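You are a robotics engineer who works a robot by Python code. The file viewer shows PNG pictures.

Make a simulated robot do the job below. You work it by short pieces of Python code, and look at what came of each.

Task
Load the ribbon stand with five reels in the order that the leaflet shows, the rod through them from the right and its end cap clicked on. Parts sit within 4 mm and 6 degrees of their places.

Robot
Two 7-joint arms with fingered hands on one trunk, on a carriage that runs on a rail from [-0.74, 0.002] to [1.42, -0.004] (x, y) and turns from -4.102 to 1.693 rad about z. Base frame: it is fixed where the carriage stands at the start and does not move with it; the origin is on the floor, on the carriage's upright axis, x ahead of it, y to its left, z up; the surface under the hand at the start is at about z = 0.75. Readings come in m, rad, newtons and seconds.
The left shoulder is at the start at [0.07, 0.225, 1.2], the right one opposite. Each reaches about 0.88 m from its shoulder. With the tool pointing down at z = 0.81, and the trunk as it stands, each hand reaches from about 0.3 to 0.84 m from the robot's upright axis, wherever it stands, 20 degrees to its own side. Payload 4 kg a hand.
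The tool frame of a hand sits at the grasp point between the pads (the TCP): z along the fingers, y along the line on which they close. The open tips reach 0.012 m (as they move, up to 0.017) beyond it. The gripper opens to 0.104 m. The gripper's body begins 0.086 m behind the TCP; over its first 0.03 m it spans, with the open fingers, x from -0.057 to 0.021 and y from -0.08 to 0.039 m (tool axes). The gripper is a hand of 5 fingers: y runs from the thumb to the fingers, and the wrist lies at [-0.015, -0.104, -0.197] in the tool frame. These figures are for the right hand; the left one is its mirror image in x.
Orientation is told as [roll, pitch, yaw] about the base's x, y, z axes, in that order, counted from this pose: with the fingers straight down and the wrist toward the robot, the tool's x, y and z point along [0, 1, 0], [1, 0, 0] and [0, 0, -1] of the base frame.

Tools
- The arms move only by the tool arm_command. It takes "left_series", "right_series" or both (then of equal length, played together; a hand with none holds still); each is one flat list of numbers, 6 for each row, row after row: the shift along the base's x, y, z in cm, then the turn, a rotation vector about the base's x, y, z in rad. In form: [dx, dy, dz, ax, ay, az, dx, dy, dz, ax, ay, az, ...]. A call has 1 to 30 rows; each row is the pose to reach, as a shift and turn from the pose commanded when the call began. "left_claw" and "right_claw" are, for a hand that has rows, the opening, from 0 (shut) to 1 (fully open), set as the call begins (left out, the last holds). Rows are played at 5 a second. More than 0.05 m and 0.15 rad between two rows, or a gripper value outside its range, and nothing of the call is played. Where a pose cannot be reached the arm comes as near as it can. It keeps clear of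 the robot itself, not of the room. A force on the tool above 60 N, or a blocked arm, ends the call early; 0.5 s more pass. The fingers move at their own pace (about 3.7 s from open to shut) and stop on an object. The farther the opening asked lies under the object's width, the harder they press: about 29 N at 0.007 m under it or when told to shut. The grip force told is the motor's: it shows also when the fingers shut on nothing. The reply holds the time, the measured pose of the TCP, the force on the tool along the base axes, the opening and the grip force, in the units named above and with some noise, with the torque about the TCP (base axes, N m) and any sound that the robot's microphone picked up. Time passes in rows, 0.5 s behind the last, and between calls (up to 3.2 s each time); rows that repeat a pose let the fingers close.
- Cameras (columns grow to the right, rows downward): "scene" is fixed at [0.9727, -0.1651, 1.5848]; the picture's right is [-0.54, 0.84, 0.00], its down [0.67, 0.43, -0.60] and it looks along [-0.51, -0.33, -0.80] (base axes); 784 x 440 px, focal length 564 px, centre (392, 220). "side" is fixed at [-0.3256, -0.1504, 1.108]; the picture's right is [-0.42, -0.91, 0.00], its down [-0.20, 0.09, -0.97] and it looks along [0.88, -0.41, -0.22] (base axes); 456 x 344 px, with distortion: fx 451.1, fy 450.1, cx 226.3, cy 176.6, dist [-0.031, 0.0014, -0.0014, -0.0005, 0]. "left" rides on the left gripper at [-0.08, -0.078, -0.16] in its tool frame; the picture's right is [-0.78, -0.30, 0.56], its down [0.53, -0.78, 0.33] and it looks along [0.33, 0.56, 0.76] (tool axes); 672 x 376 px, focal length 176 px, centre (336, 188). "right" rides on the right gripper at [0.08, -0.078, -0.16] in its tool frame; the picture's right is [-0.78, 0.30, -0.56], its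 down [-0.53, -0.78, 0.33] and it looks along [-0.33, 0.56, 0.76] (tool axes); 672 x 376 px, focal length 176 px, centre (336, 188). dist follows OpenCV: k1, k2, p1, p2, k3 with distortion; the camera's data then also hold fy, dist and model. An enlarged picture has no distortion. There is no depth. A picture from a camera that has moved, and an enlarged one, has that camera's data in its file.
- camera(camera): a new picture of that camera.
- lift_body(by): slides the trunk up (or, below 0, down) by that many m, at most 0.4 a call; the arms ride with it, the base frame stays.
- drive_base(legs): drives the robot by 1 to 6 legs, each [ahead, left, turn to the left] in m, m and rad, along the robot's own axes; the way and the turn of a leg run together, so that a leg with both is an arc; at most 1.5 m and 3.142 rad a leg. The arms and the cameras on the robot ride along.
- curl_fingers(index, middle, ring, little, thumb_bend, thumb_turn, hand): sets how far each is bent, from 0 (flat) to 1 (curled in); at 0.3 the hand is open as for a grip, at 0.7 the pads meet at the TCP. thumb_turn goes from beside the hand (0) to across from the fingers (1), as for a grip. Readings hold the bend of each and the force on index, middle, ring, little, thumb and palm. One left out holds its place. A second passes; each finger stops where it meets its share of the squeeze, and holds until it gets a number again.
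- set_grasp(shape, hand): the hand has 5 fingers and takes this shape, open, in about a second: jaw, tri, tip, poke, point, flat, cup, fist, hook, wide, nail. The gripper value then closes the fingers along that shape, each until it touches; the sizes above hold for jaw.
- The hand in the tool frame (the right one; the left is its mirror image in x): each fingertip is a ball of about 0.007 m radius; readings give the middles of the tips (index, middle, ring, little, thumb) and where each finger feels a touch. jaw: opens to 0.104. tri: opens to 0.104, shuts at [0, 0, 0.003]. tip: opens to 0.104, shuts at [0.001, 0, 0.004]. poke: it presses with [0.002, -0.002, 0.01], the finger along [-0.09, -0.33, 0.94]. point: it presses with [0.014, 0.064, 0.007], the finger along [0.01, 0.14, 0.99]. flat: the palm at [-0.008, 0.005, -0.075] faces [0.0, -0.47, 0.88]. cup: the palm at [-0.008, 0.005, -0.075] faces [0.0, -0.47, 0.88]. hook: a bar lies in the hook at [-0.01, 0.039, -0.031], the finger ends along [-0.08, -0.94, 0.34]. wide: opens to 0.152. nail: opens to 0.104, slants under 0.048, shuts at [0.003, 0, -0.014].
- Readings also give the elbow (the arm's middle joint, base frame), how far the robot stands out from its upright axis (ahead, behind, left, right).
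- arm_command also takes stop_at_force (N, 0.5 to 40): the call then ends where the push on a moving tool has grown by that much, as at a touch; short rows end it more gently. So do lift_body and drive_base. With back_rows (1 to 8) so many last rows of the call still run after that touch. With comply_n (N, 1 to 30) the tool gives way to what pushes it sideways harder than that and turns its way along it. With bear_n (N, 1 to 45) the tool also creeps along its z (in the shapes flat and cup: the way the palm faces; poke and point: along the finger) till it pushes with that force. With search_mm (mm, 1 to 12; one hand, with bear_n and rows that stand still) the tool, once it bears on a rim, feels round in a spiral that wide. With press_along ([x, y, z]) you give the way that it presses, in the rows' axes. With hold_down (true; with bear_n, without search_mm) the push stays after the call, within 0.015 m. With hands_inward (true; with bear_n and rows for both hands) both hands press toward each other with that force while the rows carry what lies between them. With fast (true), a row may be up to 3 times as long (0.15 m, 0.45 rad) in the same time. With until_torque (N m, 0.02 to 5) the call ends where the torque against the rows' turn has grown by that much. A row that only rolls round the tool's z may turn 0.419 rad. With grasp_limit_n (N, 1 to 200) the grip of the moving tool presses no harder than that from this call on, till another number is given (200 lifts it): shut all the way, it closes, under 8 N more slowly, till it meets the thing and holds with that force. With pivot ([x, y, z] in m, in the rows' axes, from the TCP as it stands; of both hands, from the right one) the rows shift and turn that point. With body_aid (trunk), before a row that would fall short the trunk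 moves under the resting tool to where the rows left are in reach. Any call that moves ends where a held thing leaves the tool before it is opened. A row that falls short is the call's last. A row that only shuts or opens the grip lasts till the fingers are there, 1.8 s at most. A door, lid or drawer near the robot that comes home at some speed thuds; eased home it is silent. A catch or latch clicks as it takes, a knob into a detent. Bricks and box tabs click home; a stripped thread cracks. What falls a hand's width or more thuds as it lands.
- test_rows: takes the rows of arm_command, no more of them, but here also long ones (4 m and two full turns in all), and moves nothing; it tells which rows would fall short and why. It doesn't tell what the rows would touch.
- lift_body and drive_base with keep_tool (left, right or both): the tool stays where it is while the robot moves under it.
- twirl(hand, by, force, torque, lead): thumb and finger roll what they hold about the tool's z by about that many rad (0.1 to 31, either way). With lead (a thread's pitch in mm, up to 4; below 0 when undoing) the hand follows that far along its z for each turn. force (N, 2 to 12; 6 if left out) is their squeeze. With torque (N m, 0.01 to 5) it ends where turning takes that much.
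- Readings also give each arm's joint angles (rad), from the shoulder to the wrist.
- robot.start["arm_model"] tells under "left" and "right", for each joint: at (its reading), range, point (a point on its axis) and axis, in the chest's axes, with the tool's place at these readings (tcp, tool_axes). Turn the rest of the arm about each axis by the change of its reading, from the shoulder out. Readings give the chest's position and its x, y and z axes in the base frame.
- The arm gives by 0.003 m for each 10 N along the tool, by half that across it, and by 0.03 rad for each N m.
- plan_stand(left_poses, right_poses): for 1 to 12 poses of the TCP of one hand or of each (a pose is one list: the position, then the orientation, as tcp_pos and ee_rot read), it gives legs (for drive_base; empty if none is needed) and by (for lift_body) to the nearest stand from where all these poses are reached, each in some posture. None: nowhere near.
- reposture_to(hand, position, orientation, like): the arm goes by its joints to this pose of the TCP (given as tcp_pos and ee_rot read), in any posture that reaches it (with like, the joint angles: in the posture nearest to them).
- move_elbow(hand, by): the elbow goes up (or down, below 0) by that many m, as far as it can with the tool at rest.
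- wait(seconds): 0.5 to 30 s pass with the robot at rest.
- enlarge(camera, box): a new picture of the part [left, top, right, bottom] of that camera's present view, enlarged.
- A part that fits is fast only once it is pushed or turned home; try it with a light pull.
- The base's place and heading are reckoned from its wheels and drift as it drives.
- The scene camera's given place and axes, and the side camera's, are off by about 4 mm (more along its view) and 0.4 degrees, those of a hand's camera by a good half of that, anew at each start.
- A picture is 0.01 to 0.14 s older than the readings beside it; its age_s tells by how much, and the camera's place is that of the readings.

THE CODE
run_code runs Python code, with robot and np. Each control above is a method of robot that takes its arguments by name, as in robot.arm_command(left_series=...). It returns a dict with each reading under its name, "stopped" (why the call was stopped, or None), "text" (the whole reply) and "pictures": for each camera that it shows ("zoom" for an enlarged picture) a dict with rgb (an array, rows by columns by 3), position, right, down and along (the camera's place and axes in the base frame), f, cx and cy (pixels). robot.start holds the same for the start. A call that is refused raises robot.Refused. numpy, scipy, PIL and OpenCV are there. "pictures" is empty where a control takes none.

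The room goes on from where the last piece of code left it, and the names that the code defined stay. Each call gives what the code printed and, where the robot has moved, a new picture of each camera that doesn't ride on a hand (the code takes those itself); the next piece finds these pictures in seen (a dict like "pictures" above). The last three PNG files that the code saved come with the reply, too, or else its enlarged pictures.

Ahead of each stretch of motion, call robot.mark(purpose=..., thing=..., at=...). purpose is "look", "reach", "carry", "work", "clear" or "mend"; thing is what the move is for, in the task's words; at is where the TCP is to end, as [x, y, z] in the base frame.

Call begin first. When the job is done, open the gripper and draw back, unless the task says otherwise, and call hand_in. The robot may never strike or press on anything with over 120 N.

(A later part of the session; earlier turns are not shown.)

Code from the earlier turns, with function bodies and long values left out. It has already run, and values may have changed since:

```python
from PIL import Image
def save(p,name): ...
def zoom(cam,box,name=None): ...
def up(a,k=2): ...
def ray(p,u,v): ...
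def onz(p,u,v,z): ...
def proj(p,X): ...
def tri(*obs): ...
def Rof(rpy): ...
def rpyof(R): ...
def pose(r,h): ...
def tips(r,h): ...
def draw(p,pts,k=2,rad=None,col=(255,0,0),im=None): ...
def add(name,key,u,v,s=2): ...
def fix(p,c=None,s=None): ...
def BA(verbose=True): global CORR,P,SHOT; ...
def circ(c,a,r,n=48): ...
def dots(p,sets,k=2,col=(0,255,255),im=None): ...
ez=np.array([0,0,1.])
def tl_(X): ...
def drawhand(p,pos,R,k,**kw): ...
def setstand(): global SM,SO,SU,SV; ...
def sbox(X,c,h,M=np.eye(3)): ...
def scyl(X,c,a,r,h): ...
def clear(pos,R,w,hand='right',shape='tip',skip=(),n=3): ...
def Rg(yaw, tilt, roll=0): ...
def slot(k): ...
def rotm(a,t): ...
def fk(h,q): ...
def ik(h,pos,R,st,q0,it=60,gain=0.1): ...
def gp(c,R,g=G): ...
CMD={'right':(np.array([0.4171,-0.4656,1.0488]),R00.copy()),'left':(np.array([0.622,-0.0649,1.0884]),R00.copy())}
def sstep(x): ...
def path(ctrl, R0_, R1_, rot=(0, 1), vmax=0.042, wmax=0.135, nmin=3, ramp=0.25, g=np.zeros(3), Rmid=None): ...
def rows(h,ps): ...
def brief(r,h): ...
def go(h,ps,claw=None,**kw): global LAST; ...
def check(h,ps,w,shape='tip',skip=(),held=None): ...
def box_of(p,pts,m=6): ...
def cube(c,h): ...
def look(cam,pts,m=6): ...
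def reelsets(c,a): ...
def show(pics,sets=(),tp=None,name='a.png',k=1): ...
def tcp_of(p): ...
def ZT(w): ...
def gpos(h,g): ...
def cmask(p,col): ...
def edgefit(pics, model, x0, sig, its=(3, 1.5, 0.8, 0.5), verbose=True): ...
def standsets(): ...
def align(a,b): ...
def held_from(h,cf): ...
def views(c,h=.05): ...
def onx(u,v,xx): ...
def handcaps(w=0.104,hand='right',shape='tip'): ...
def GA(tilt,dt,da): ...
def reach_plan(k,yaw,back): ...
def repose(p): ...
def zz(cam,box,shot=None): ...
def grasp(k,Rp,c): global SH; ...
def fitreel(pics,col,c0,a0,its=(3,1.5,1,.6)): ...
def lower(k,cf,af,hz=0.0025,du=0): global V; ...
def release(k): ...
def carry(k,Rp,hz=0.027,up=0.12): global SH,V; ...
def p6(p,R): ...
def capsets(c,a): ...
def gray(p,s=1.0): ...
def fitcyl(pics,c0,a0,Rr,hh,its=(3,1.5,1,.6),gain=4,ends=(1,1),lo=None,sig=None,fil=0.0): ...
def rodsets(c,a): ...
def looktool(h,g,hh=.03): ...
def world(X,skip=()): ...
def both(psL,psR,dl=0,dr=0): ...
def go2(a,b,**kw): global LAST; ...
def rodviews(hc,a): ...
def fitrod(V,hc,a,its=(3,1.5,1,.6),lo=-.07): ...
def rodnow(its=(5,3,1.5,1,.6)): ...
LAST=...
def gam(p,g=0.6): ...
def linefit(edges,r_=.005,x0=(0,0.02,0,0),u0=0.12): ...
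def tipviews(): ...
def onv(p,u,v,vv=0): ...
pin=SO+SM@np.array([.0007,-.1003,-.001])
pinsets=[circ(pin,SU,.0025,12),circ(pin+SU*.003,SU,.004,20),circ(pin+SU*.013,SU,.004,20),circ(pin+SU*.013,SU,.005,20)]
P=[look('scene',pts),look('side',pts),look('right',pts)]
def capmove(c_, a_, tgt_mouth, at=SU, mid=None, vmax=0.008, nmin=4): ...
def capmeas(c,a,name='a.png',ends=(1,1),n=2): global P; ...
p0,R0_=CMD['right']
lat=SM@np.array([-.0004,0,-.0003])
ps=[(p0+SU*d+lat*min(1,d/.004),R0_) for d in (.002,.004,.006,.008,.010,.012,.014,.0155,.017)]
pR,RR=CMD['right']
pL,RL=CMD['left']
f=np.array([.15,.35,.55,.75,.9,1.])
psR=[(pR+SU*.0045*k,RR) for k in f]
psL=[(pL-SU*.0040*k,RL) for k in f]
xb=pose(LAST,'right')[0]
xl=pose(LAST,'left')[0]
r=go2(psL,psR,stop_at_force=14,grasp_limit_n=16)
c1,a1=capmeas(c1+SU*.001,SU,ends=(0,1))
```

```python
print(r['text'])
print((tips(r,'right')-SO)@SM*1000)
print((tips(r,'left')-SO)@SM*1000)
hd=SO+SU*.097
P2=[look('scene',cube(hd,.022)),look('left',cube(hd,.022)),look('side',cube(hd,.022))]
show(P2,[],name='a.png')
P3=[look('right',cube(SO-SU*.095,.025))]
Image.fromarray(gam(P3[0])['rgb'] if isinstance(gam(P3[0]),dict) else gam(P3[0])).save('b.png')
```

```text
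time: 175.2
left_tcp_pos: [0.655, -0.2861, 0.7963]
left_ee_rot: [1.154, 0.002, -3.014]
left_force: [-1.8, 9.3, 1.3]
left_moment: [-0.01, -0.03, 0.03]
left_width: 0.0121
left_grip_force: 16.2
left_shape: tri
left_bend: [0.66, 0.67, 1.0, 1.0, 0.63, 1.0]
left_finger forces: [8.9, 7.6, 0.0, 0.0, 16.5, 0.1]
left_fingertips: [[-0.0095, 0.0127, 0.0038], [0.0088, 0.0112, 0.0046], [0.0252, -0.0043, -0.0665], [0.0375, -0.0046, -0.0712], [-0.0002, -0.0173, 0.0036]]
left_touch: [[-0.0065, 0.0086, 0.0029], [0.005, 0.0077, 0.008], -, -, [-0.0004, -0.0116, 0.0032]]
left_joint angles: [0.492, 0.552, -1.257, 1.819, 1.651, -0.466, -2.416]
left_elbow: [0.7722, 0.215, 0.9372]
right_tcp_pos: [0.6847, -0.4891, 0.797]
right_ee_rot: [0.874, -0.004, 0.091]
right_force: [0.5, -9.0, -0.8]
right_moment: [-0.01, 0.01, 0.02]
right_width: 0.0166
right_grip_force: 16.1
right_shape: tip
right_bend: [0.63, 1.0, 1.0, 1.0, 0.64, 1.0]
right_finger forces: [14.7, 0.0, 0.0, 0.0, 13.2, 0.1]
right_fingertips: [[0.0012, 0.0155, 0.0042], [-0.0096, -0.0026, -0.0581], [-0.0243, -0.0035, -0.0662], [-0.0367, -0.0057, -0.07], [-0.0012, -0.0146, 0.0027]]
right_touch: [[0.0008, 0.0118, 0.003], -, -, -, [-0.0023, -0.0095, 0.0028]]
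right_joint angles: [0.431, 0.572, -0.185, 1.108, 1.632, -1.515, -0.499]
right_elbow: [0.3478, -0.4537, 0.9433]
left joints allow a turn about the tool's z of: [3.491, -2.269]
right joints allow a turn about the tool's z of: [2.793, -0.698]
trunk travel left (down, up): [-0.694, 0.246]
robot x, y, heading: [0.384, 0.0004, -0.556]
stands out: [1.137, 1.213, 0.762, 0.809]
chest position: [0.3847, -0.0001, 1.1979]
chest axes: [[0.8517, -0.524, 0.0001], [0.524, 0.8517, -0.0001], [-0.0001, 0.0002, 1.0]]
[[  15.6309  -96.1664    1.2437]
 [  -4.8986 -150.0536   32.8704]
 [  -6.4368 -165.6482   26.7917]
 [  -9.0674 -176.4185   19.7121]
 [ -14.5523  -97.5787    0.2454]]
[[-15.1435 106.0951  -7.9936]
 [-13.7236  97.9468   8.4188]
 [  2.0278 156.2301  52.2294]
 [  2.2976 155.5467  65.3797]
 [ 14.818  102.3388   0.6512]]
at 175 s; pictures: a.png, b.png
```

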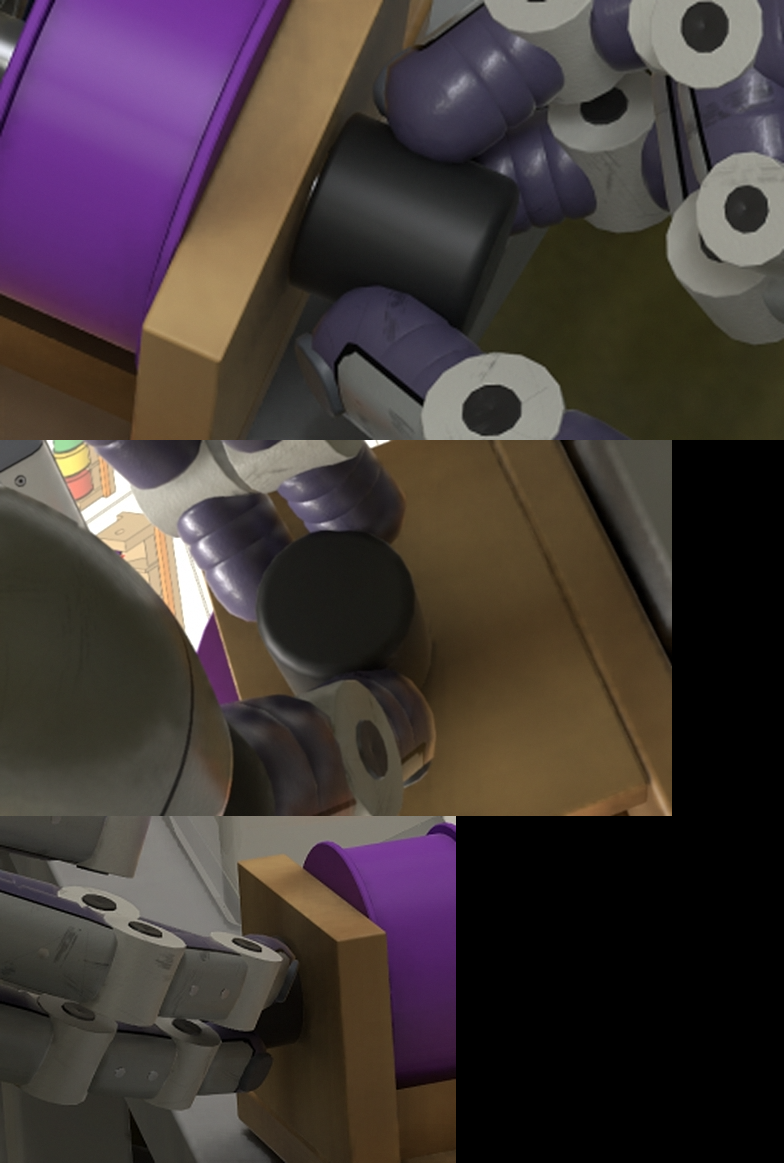

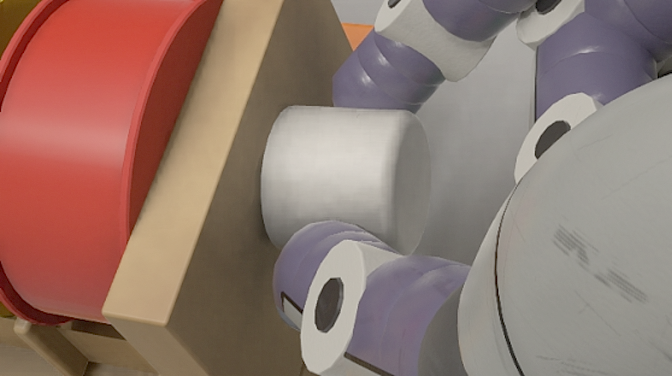

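```python
pR,RR=CMD['right'];pL,RL=CMD['left']
f=np.array([.2,.45,.7,.9,1.])
psR=[(pR+SU*.0045*k,RR) for k in f];psL=[(pL-SU*.0045*k,RL) for k in f]
robot.mark(purpose='work',thing='end cap',at=[float(x) for x in psR[-1][0]])
xb=pose(LAST,'right')[0];xl=pose(LAST,'left')[0]
r=go2(psL,psR,stop_at_force=14,grasp_limit_n=19)
print([l for l in r['text'].split('\n') if 'sound' in l or 'click' in l])
print('moved R',(pose(r,'right')[0]-xb)@SM*1000,'L',(pose(r,'left')[0]-xl)@SM*1000,'FR',np.array(r['right_force'])@SM,'FL',np.array(r['left_force'])@SM)
print((tips(r,'right')-SO)[[0,4]]@SM*1000)
c1,a1=capmeas(c1+SU*.001,SU,ends=(0,1))
```

```text
t 176.6 stopped None | pos [ 0.6553 -0.288   0.7973] err mm [-3.0822  6.3882  2.5836] rot err [ 0.0072  0.0028 -0.0004]
  F [-1.5, 16.9, 1.0] M [0.03, -0.02, 0.02] w 0.012 grip 19.0 [11.1, 8.9, 0.0, 0.1, 21.4, 0.0] q [0.496, 0.545, -1.258, 1.815, 1.648, -0.469, -2.407] chest [0.3833, 0.0007, 1.1989]
  tips [[-0.0095, 0.0127, 0.0038], [0.009, 0.0113, 0.0032], [0.0252, -0.0043, -0.0665], [0.0375, -0.0046, -0.0712], [-0.0013, -0.017, 0.0029]] bend [0.66, 0.68, 1.0, 1.0, 0.63, 1.0]
   left_touch [[-0.0077, 0.008, 0.0038], [0.0062, 0.0079, 0.0093], None, None, [-0.0023, -0.0123, 0.0035]]
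   right_touch [[-0.0016, 0.0103, 0.0041], None, None, None, [-0.001, -0.0093, 0.0043]]
   left joints allow a turn about the tool's z of [3.491, -2.269]
   right joints allow a turn about the tool's z of [2.967, -0.698]
   heard snap
t 176.6 stopped None | pos [ 0.6834 -0.4854  0.7986] err mm [ 1.2739 -5.6434  3.0599] rot err [-0.0008 -0.0081 -0.0031]
  F [0.1, -11.9, 3.5] M [-0.04, -0.06, 0.01] w 0.0158 grip 18.8 [18.4, 0.0, 0.0, 0.0, 18.8, 0.1] q [0.421, 0.572, -0.18, 1.129, 1.635, -1.51, -0.492] chest [0.3833, 0.0007, 1.1989]
  tips [[0.0, 0.0145, 0.003], [-0.0083, -0.0015, -0.058], [-0.0243, -0.0035, -0.0662], [-0.0367, -0.0057, -0.07], [0.0001, -0.0129, 0.0023]] bend [0.64, 1.0, 1.0, 1.0, 0.64, 1.0]
   left_touch [[-0.0077, 0.008, 0.0038], [0.0062, 0.0079, 0.0093], None, None, [-0.0023, -0.0123, 0.0035]]
   right_touch [[-0.0016, 0.0103, 0.0041], None, None, None, [-0.001, -0.0093, 0.0043]]
   left joints allow a turn about the tool's z of [3.491, -2.269]
   right joints allow a turn about the tool's z of [2.967, -0.698]
   heard snap
[]
moved R [-0.7963  3.84    1.6   ] L [ 0.0446 -1.923   1.    ] FR [ -1.4837 -11.8076   3.5   ] FL [ 0.7612 16.9494  1.    ]
[[ 13.7734 -93.9897   2.7453]
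 [-13.6246 -93.2723   3.0525]]
   n [32, 29] med res mm 0.098
cap [  1.5697 -98.0949  -1.0787] [-0.0186  0.9997 -0.0166] mouth [  1.3841 -88.098   -1.2443]
at 177 s; pictures: scene, side, a.png
```

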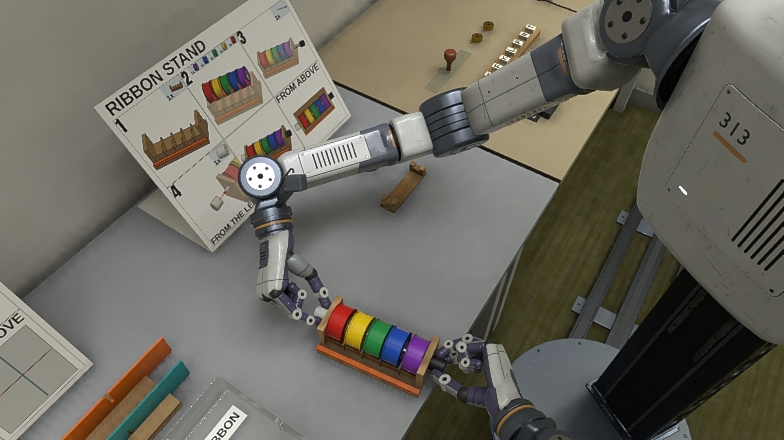

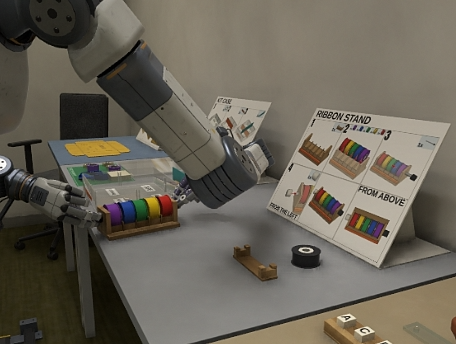

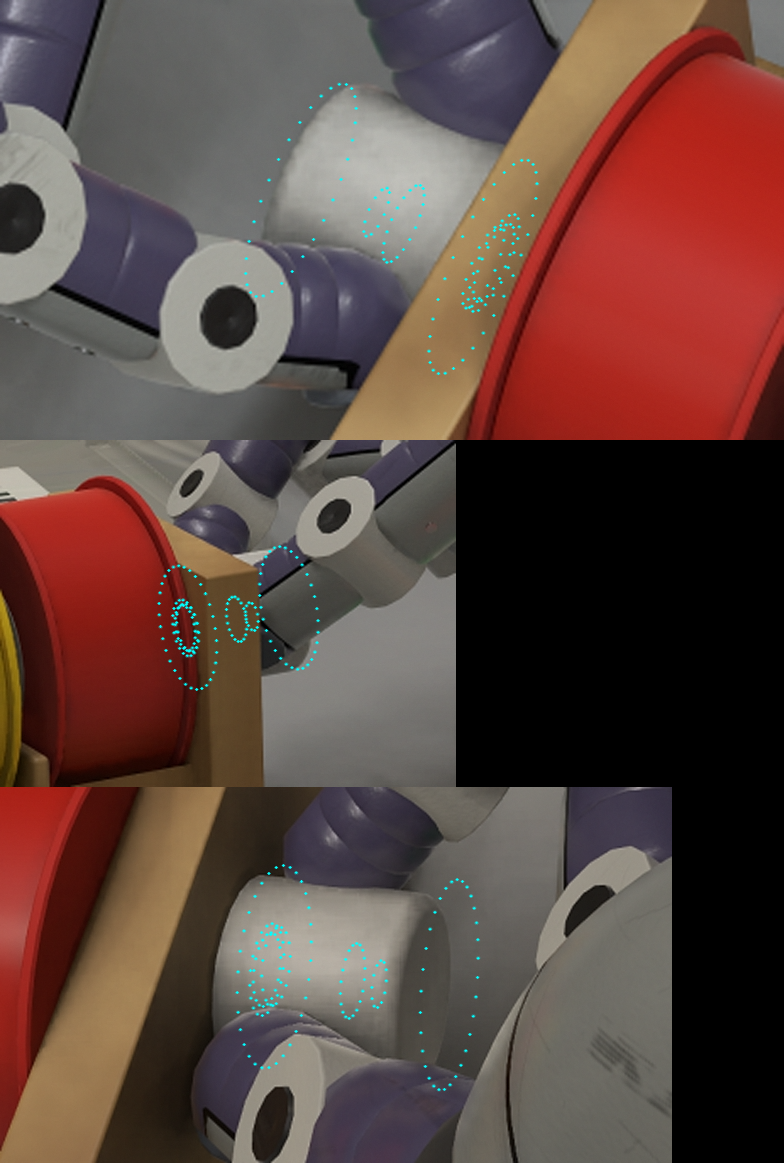

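```python
print([l for l in r['text'].split('\n') if 'heard' in l])
pR,RR=CMD['right'];pL,RL=CMD['left']
f=np.array([.2,.5,.8,1.])
psR=[(pR-SU*.0065*k,RR) for k in f];psL=[(pL+SU*.008*k,RL) for k in f]
robot.mark(purpose='work',thing='end cap',at=[float(x) for x in psR[-1][0]])
xb=pose(LAST,'right')[0];xl=pose(LAST,'left')[0]
r=go2(psL,psR,grasp_limit_n=12)
print('moved R',(pose(r,'right')[0]-xb)@SM*1000,'L',(pose(r,'left')[0]-xl)@SM*1000,'FR',np.array(r['right_force'])@SM,'FL',np.array(r['left_force'])@SM)
print((tips(r,'right')-SO)[[0,4]]@SM*1000)
c1,a1=capmeas(c1,SU,ends=(0,1))
```

```text
['heard: snap']
t 177.8 stopped None | pos [ 0.6563 -0.2868  0.7959] err mm [-1.0181 -0.3407  1.1836] rot err [-0.0003 -0.0012  0.0026]
  F [0.5, 2.2, -0.6] M [-0.04, -0.01, 0.03] w 0.0127 grip 12.5 [7.7, 6.1, 0.0, 0.1, 12.9, 0.1] q [0.489, 0.55, -1.253, 1.82, 1.649, -0.464, -2.417] chest [0.3837, -0.0002, 1.1989]
  tips [[-0.0095, 0.0127, 0.0038], [0.009, 0.0114, 0.0039], [0.0252, -0.0043, -0.0665], [0.0375, -0.0046, -0.0712], [0.0, -0.0186, 0.0031]] bend [0.66, 0.67, 1.0, 1.0, 0.63, 1.0]
   left_touch [[-0.007, 0.0074, 0.003], [0.0048, 0.0081, 0.0077], None, None, [-0.0007, -0.0128, 0.0028]]
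   right_touch [[-0.0005, 0.0115, 0.0034], None, None, None, [0.0005, -0.0086, 0.003]]
   left joints allow a turn about the tool's z of [3.491, -2.269]
   right joints allow a turn about the tool's z of [2.793, -0.698]
t 177.8 stopped None | pos [ 0.6837 -0.4886  0.7976] err mm [ 0.7093 -2.4011  2.0599] rot err [ 0.0043 -0.0087  0.003 ]
  F [-0.3, -1.8, 4.3] M [0.04, -0.04, 0.08] w 0.0159 grip 12.2 [12.7, 0.0, 0.0, 0.0, 11.5, 0.1] q [0.431, 0.571, -0.185, 1.107, 1.637, -1.52, -0.503] chest [0.3837, -0.0002, 1.1989]
  tips [[-0.0005, 0.0148, 0.0042], [-0.0083, -0.0015, -0.058], [-0.0243, -0.0035, -0.0662], [-0.0367, -0.0057, -0.07], [0.0018, -0.0139, 0.0033]] bend [0.63, 1.0, 1.0, 1.0, 0.65, 1.0]
   left_touch [[-0.007, 0.0074, 0.003], [0.0048, 0.0081, 0.0077], None, None, [-0.0007, -0.0128, 0.0028]]
   right_touch [[-0.0005, 0.0115, 0.0034], None, None, None, [0.0005, -0.0086, 0.003]]
   left joints allow a turn about the tool's z of [3.491, -2.269]
   right joints allow a turn about the tool's z of [2.793, -0.698]
moved R [-0.1283 -3.2115 -1.    ] L [ 1.1507  1.0563 -1.4   ] FR [-0.5368 -1.7441  4.3   ] FL [ 0.7882  2.1139 -0.6   ]
[[ 13.9696 -96.512    0.6229]
 [-14.7012 -94.6621   2.7091]]
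   n [42, 28] med res mm 0.089
cap [  1.0545 -97.9933  -1.0868] [-0.0116  0.9999 -0.0086] mouth [  0.9382 -87.9943  -1.1729]
at 178 s; pictures: scene, side, a.png
```

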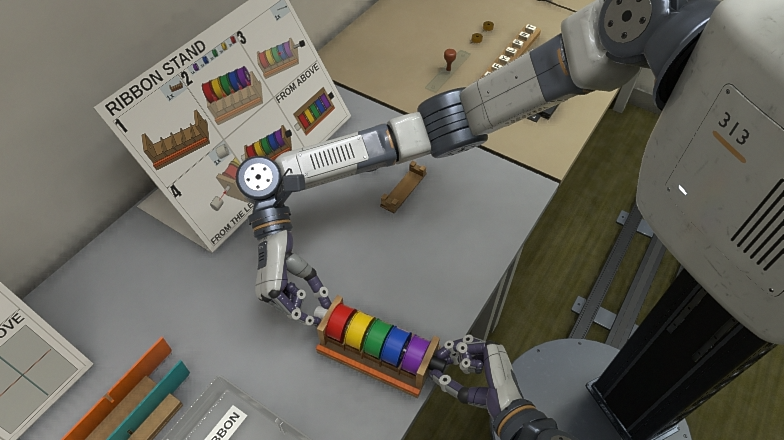

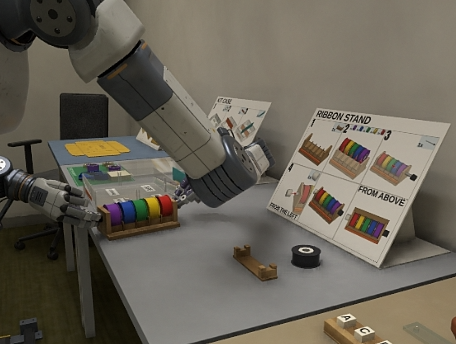

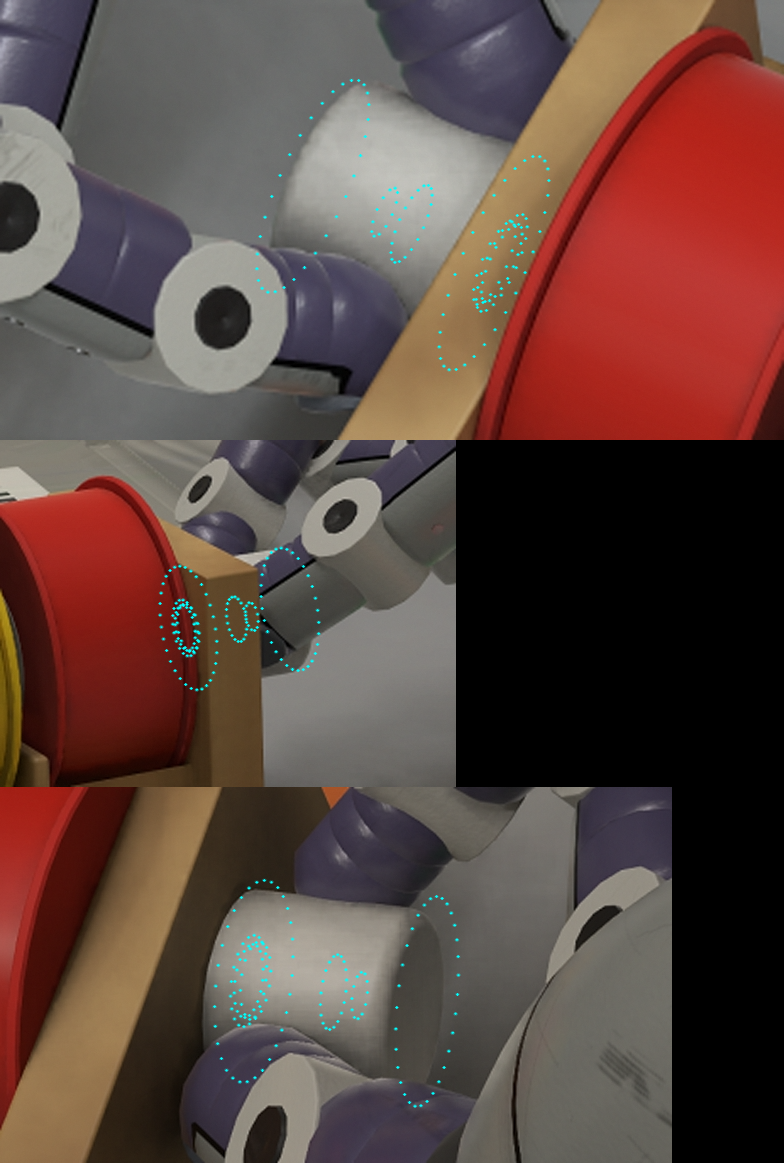

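```python
pR,RR=CMD['right'];pL,RL=CMD['left']
f=np.array([.3,.7,1.])
psR=[(pR+(-SU*.0045+ez*.0008)*k,RR) for k in f];psL=[(pL+SU*.0035*k,RL) for k in f]
robot.mark(purpose='work',thing='end cap',at=[float(x) for x in psR[-1][0]])
xb=pose(LAST,'right')[0];xl=pose(LAST,'left')[0]
r=go2(psL,psR)
print('moved R',(pose(r,'right')[0]-xb)@SM*1000,'L',(pose(r,'left')[0]-xl)@SM*1000,'FR',np.array(r['right_force'])@SM,'FL',np.array(r['left_force'])@SM)
print((tips(r,'right')-SO)[[0,4]]@SM*1000)
c1,a1=capmeas(c1,SU,ends=(0,1))
```

```text
t 178.9 stopped None | pos [ 0.6555 -0.2866  0.798 ] err mm [-1.3526 -3.6096  3.2836] rot err [-0.0033 -0.0016  0.0046]
  F [0.1, -6.0, -0.4] M [-0.04, 0.0, -0.01] w 0.0127 grip 11.9 [7.0, 6.2, 0.1, 0.0, 11.4, 0.0] q [0.485, 0.553, -1.251, 1.824, 1.653, -0.463, -2.423] chest [0.3836, -0.0002, 1.1989]
  tips [[-0.0095, 0.0127, 0.0038], [0.009, 0.0114, 0.0039], [0.0252, -0.0043, -0.0665], [0.0375, -0.0046, -0.0712], [0.0009, -0.0173, 0.0029]] bend [0.66, 0.67, 1.0, 1.0, 0.63, 1.0]
   left_touch [[-0.0064, 0.0079, 0.0036], [0.0058, 0.0081, 0.0073], None, None, [0.0003, -0.0115, 0.0027]]
   right_touch [[-0.0009, 0.011, 0.0037], None, None, None, [0.0006, -0.01, 0.0036]]
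   left joints allow a turn about the tool's z of [3.491, -2.269]
   right joints allow a turn about the tool's z of [2.793, -0.698]
t 178.9 stopped None | pos [ 0.6842 -0.4892  0.7984] err mm [0.6108 1.4589 2.0599] rot err [ 0.008  -0.0053  0.008 ]
  F [-1.0, 4.7, 3.4] M [0.09, 0.0, 0.1] w 0.0158 grip 12.3 [11.5, 0.0, 0.0, 0.0, 10.8, 0.0] q [0.442, 0.567, -0.188, 1.094, 1.637, -1.527, -0.508] chest [0.3836, -0.0002, 1.1989]
  tips [[-0.0005, 0.0148, 0.0042], [-0.0083, -0.0015, -0.058], [-0.0243, -0.0035, -0.0662], [-0.0367, -0.0057, -0.07], [0.0031, -0.0139, 0.0027]] bend [0.64, 1.0, 1.0, 1.0, 0.65, 1.0]
   left_touch [[-0.0064, 0.0079, 0.0036], [0.0058, 0.0081, 0.0073], None, None, [0.0003, -0.0115, 0.0027]]
   right_touch [[-0.0009, 0.011, 0.0037], None, None, None, [0.0006, -0.01, 0.0036]]
   left joints allow a turn about the tool's z of [3.491, -2.269]
   right joints allow a turn about the tool's z of [2.793, -0.698]
moved R [ 0.4158 -0.6612  0.8   ] L [-0.7663  0.3046  2.1   ] FR [-0.366   4.7912  3.4   ] FL [-0.699 -5.96  -0.4  ]
[[ 14.3649 -97.0861   1.3901]
 [-14.3053 -95.0259   4.9505]]
   n [41, 30] med res mm 0.079
cap [  0.9634 -97.965   -1.1836] [-0.0185  0.9998 -0.0055] mouth [  0.7779 -87.9669  -1.2385]
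at 179 s; pictures: scene, side, a.png
```

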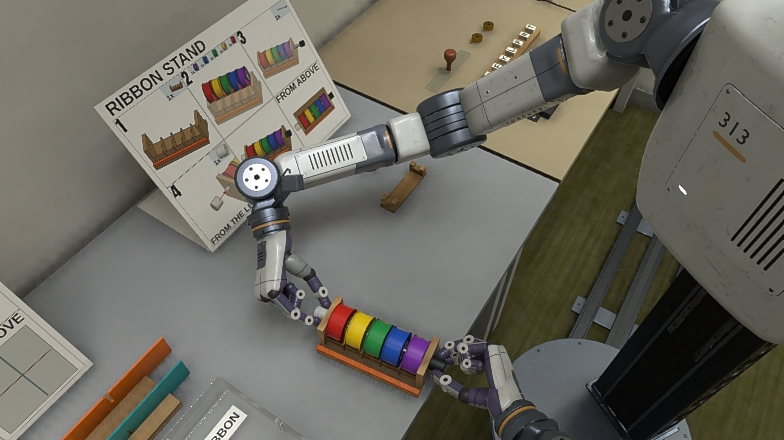

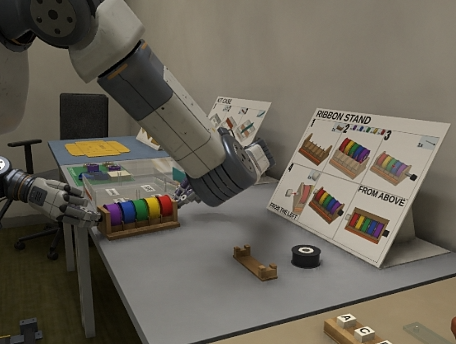

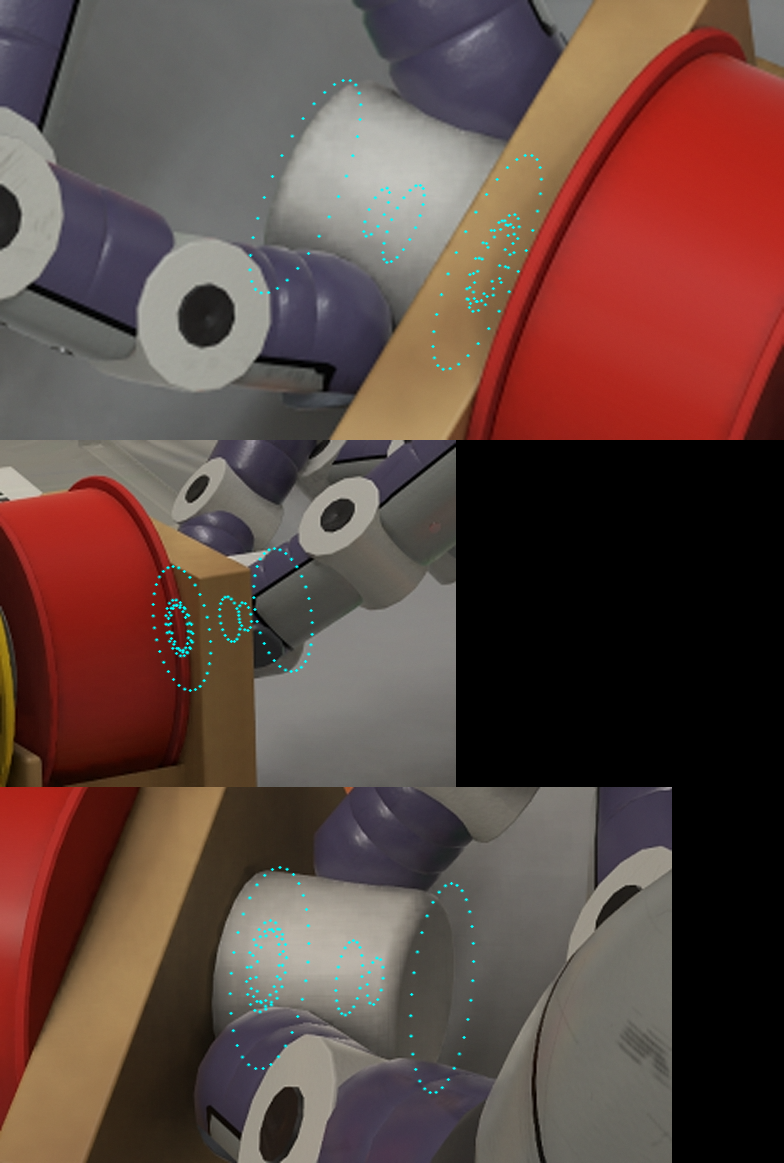

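```python
pR,RR=CMD['right'];pL,RL=CMD['left']
eR=pR-SU*.035+ez*.13-SV*.03;eL=pL+SU*.09+ez*.10-SV*.03
psR=path([pR,pR-SU*.03+ez*.02,eR-ez*.04,eR],RR,RR,vmax=.025)
psL=path([pL,pL+SU*.05+ez*.005,eL-ez*.04,eL],RL,RL,vmax=.025)
a_,b_=both(psL,psR,3,3)
print(np.array([(p-pR)@SM*1000 for p,R in b_]));print(np.array([(p-pL)@SM*1000 for p,R in a_]))
check('right',b_,.045,'tip');check('left',a_,.045,'tri')
```

```text
[[  0.       0.       0.    ]
 [  0.       0.       0.    ]
 [  0.       0.       0.    ]
 [ -0.1527  -3.6301   2.7622]
 [ -3.2187 -15.3717  17.737 ]
 [ -9.3408 -24.1055  38.877 ]
 [-16.0417 -29.4211  60.99  ]
 [-22.3902 -32.6622  83.6088]
 [-27.567  -34.4339 106.682 ]
 [-29.8913 -34.9806 125.672 ]
 [-30.     -35.     130.    ]]
[[  0.       0.       0.    ]
 [  0.       0.       0.    ]
 [  0.       0.       0.    ]
 [ -0.0888   4.7301   0.6252]
 [ -2.2145  23.9854   6.3474]
 [ -7.516   44.7638  18.6491]
 [-14.2542  62.113   34.9624]
 [-21.2146  75.9903  54.2438]
 [-27.1814  85.9026  76.11  ]
 [-29.8788  89.8358  95.4814]
 [-30.      90.     100.    ]]
11 rows; clearance [(1.5, 'Lwall', 't3', 0), (1.5, 'Lwall', 't3', 1), (1.5, 'Lwall', 't3', 2)]
   every row is in reach
right fingertips at the last pose, as now bent (base frame): [[0.674, -0.526, 0.924], [0.662, -0.58, 0.958], [0.662, -0.597, 0.95], [0.661, -0.608, 0.943], [0.645, -0.527, 0.927]]
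11 rows; clearance [(7.3, 'Rwall', 'm3', 0), (7.3, 'Rwall', 'm3', 1), (7.3, 'Rwall', 'm3', 2)]
   every row is in reach
left fingertips at the last pose, as now bent (base frame): [[0.602, -0.2, 0.886], [0.604, -0.207, 0.903], [0.611, -0.148, 0.946], [0.612, -0.148, 0.959], [0.631, -0.199, 0.896]]
at 179 s; pictures: scene, side
```

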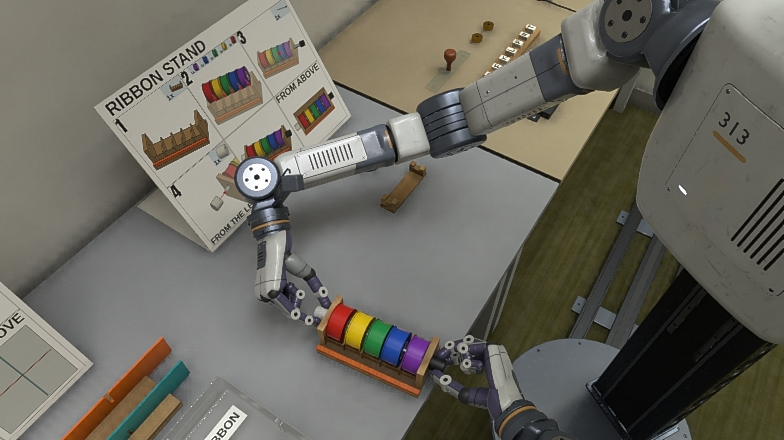

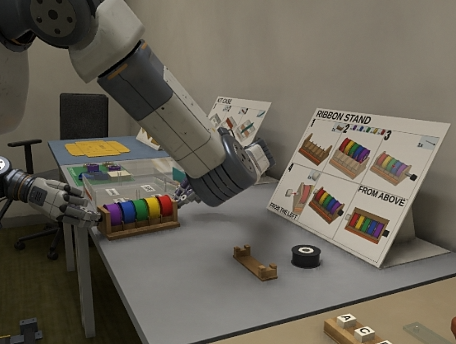

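```python
pre=[.0004,.0010,.0022]
b_=[(pR-SU*d,RR) for d in pre]+[(p-SU*.0022,R) for p,R in psR]
a_=[(pL+SU*d,RL) for d in pre]+[(p+SU*.0022,R) for p,R in psL]
robot.mark(purpose='clear',thing='end cap',at=[float(x) for x in b_[-1][0]])
r=go2(a_,b_,left_claw=.7,right_claw=.7)
pts=np.vstack([cube(SO-SU*.1,.035),cube(SO+SU*.1,.035)])
P=[look('scene',pts),look('side',pts)]
show(P,standsets(),name='a.png')
show(P,[],name='b.png')
```

```text
t 183.4 stopped None | pos [ 0.6136 -0.1954  0.8968] err mm [-1.2556  0.1999  2.0836] rot err [ 0.0011 -0.0041  0.0026]
  F [0.1, 0.0, 0.0] M [0.0, 0.0, 0.0] w 0.0736 grip 0.1 [0.0, 0.0, 0.0, 0.0, 0.0, 0.0] q [0.424, 0.827, -1.203, 2.337, 1.218, -0.485, -1.887] chest [0.3842, -0.0006, 1.1988]
  tips [[-0.0084, 0.0441, 0.0042], [0.0074, 0.0441, 0.0032], [0.0248, -0.0065, -0.0563], [0.0374, -0.0082, -0.0618], [0.0006, -0.0443, 0.0032]] bend [0.42, 0.42, 0.95, 0.96, 0.41, 0.99]
   left joints allow a turn about the tool's z of [1.745, -2.618]
   right joints allow a turn about the tool's z of [2.793, -0.873]
t 183.4 stopped None | pos [ 0.6589 -0.5318  0.9259] err mm [ 0.0962 -0.2814 -0.4401] rot err [0.0033 0.0013 0.0029]
  F [-0.2, 0.3, 1.2] M [0.0, 0.02, 0.01] w 0.073 grip 0.1 [0.0, 0.0, 0.0, 0.0, 0.0, 0.0] q [0.524, 0.716, -0.099, 1.265, 1.73, -1.686, -0.271] chest [0.3842, -0.0006, 1.1988]
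  tips [[-0.0003, 0.0433, 0.0037], [-0.0089, -0.004, -0.0473], [-0.0252, -0.0073, -0.0553], [-0.0365, -0.0074, -0.0618], [-0.0002, -0.0439, 0.0032]] bend [0.41, 0.93, 0.95, 0.96, 0.42, 1.0]
   left joints allow a turn about the tool's z of [1.745, -2.618]
   right joints allow a turn about the tool's z of [2.793, -0.873]
at 183 s; pictures: scene, side, a.png, b.png
```

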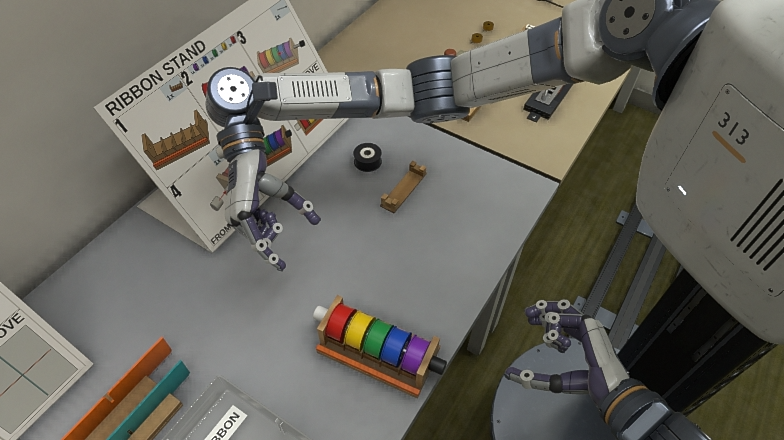

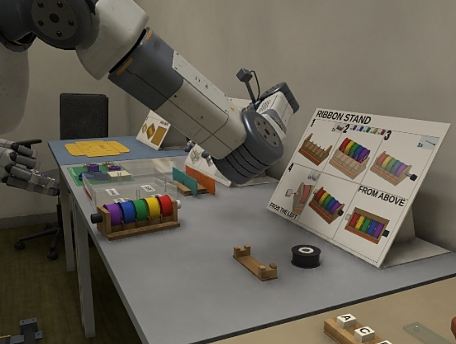

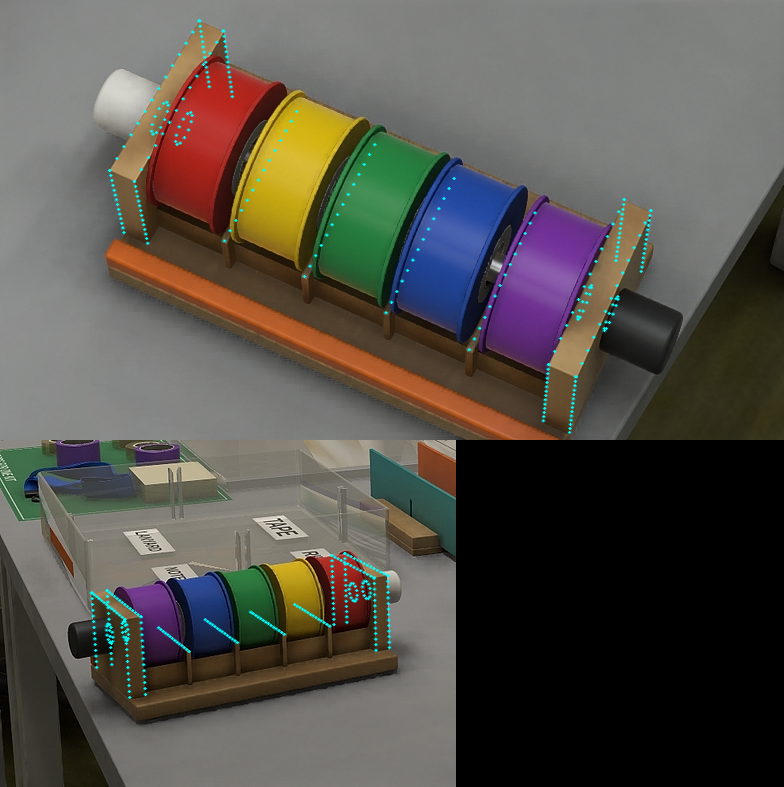

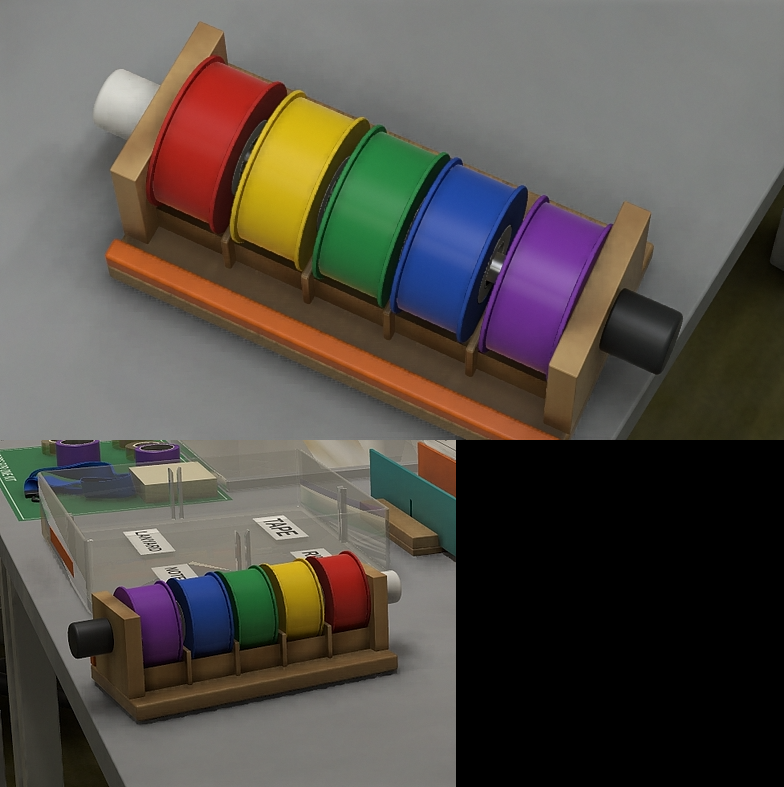

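```python
for col in ['red','yellow','green','blue','purple']:
    s=slot(col);Pp=[look('scene',cube(s,.03)),look('side',cube(s,.03))]
    c_,a_=fitreel(Pp,col,s,SU)[:2]
    print(col,(c_-s)@SM*1000,np.degrees(np.arccos(abs(a_@SU))))
for nm,u,hh,e in(('cap',-.0975,.01,(0,1)),('head',.0975,.011,(1,1))):
    s=SO+SU*u;Pp=[look('scene',cube(s,.02)),look('side',cube(s,.02))]
    c_,a_=fitcyl(Pp,s+SM@np.array([.0007,0,-.001]),SU*np.sign(-u),.011,hh,ends=e,fil=.002)
    print(nm,(c_-SO)@SM*1000,'inner face',(c_+a_*hh-SO)@SU*1000,np.degrees(np.arccos(abs(a_@SU))))
z=robot.enlarge(camera='side',box=[265,100,450,272])['pictures']['zoom']
Image.fromarray(z['rgb']).resize((z['rgb'].shape[1]*2,z['rgb'].shape[0]*2),Image.LANCZOS).save('a.png')
Pp=[look('right',cube(SO-SU*.08,.04)),look('left',cube(SO+SU*.08,.04))]
show(Pp,[],name='b.png')
s0=robot.start['pictures']['scene']['rgb'];s1=robot.camera(camera='scene')['pictures']['scene']['rgb']
Image.fromarray(np.vstack([s0,s1])).save('c.png')
```

```text
n [76, 39] med res mm 0.039
   c [ -0.0988 -62.8304   0.1099] axis deg [ 0.6005 57.2925 -0.1245] [-0.1286]
red [-0.0988 -0.8304  0.1099] 0.6133155621072227
   n [87, 40] med res mm 0.045
   c [ -0.0674 -30.299   -0.1107] axis deg [ 0.3788 57.2943 -0.1517] [-0.2184]
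yellow [-0.0674  0.701  -0.1107] 0.40809807109302476
   n [85, 37] med res mm 0.046
   c [ 0.4083  1.0314 -0.1447] axis deg [-0.0302 57.2958 -0.0145] [0.3383]
green [ 0.4083  1.0314 -0.1447] 0.03353991216312758
   n [108, 60] med res mm 0.041
   c [ 0.3169 30.243   0.0071] axis deg [ 0.0714 57.2956 -0.1148] [-0.2003]
blue [ 0.3169 -0.757   0.0071] 0.13518913104201666
   n [66, 40] med res mm 0.075
   c [ 0.4136 63.0088 -0.5934] axis deg [-0.1594 57.2953 -0.1767] [9.5312]
purple [ 0.4136  1.0088 -0.5934] 0.23796841443177802
   n [47, 42] med res mm 0.042
cap [  0.225  -97.7457  -0.7277] inner face -87.7462690342332 0.6131787132484905
   n [96, 81] med res mm 0.084
head [ 1.0626 97.8572 -1.018 ] inner face 86.85911389891791 1.081177531553163
at 183 s; pictures: a.png, b.png, c.png
```

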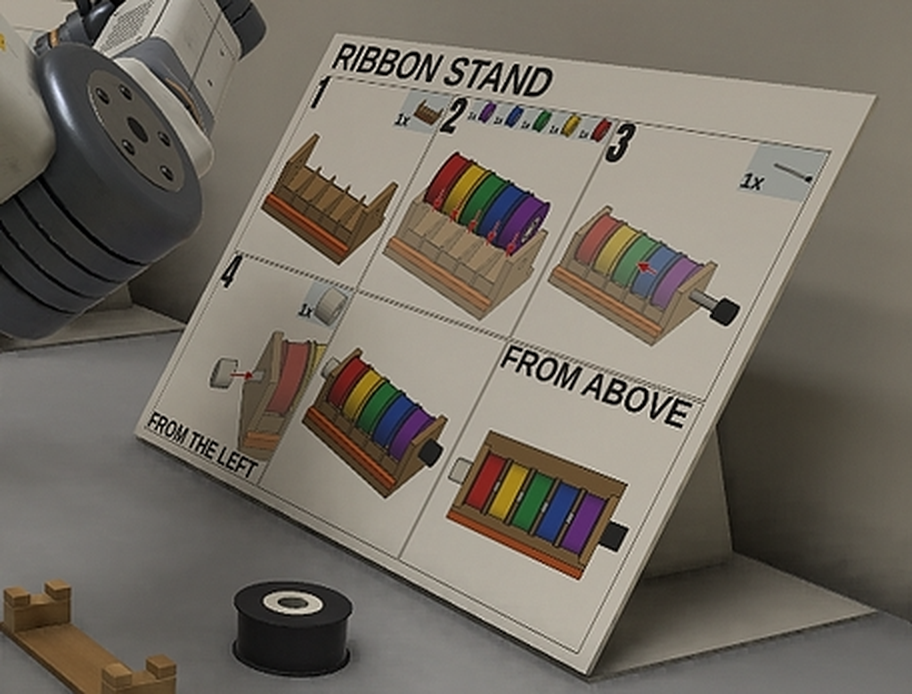

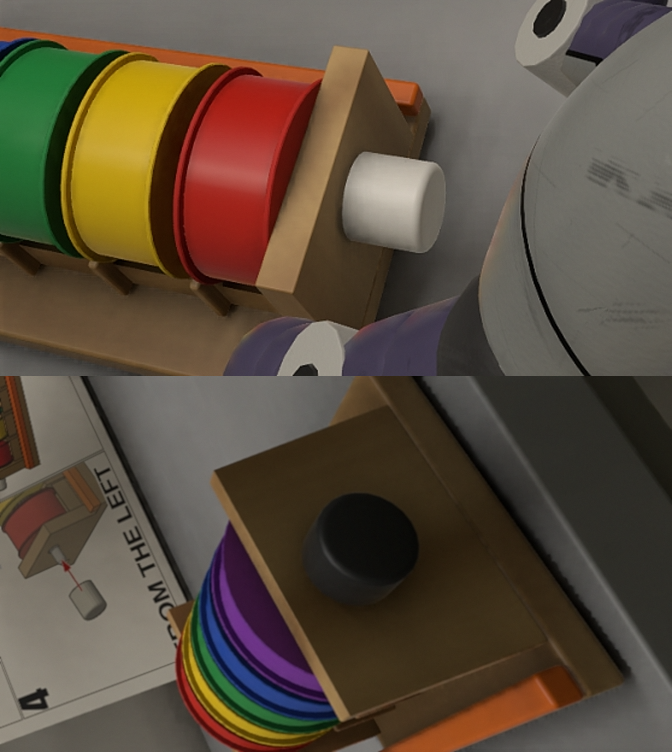

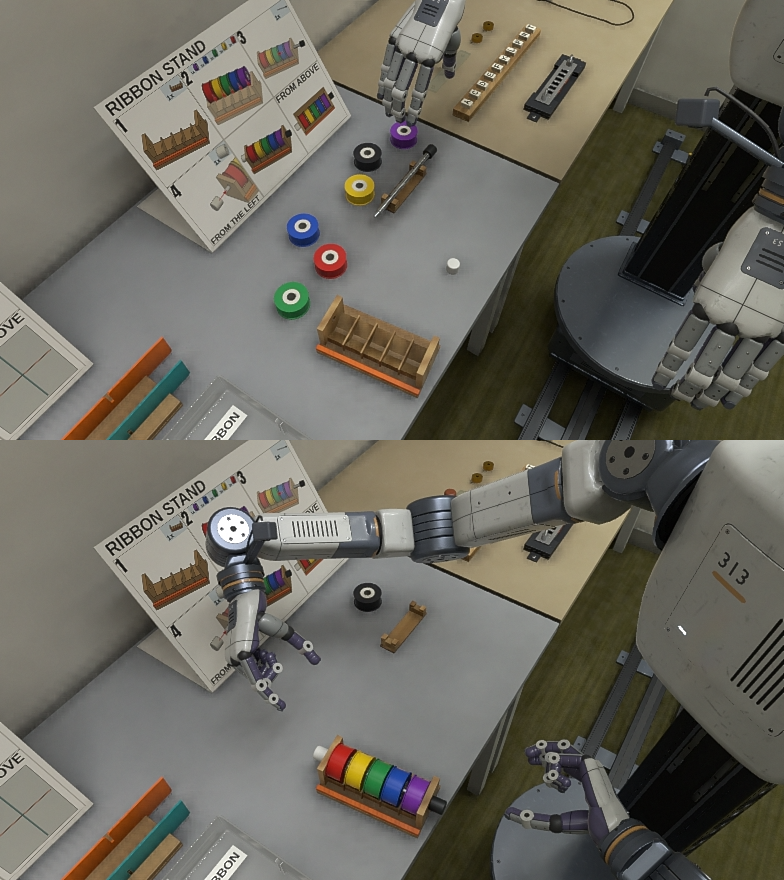

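Request:
hand_in()

```text
Handed in.
```

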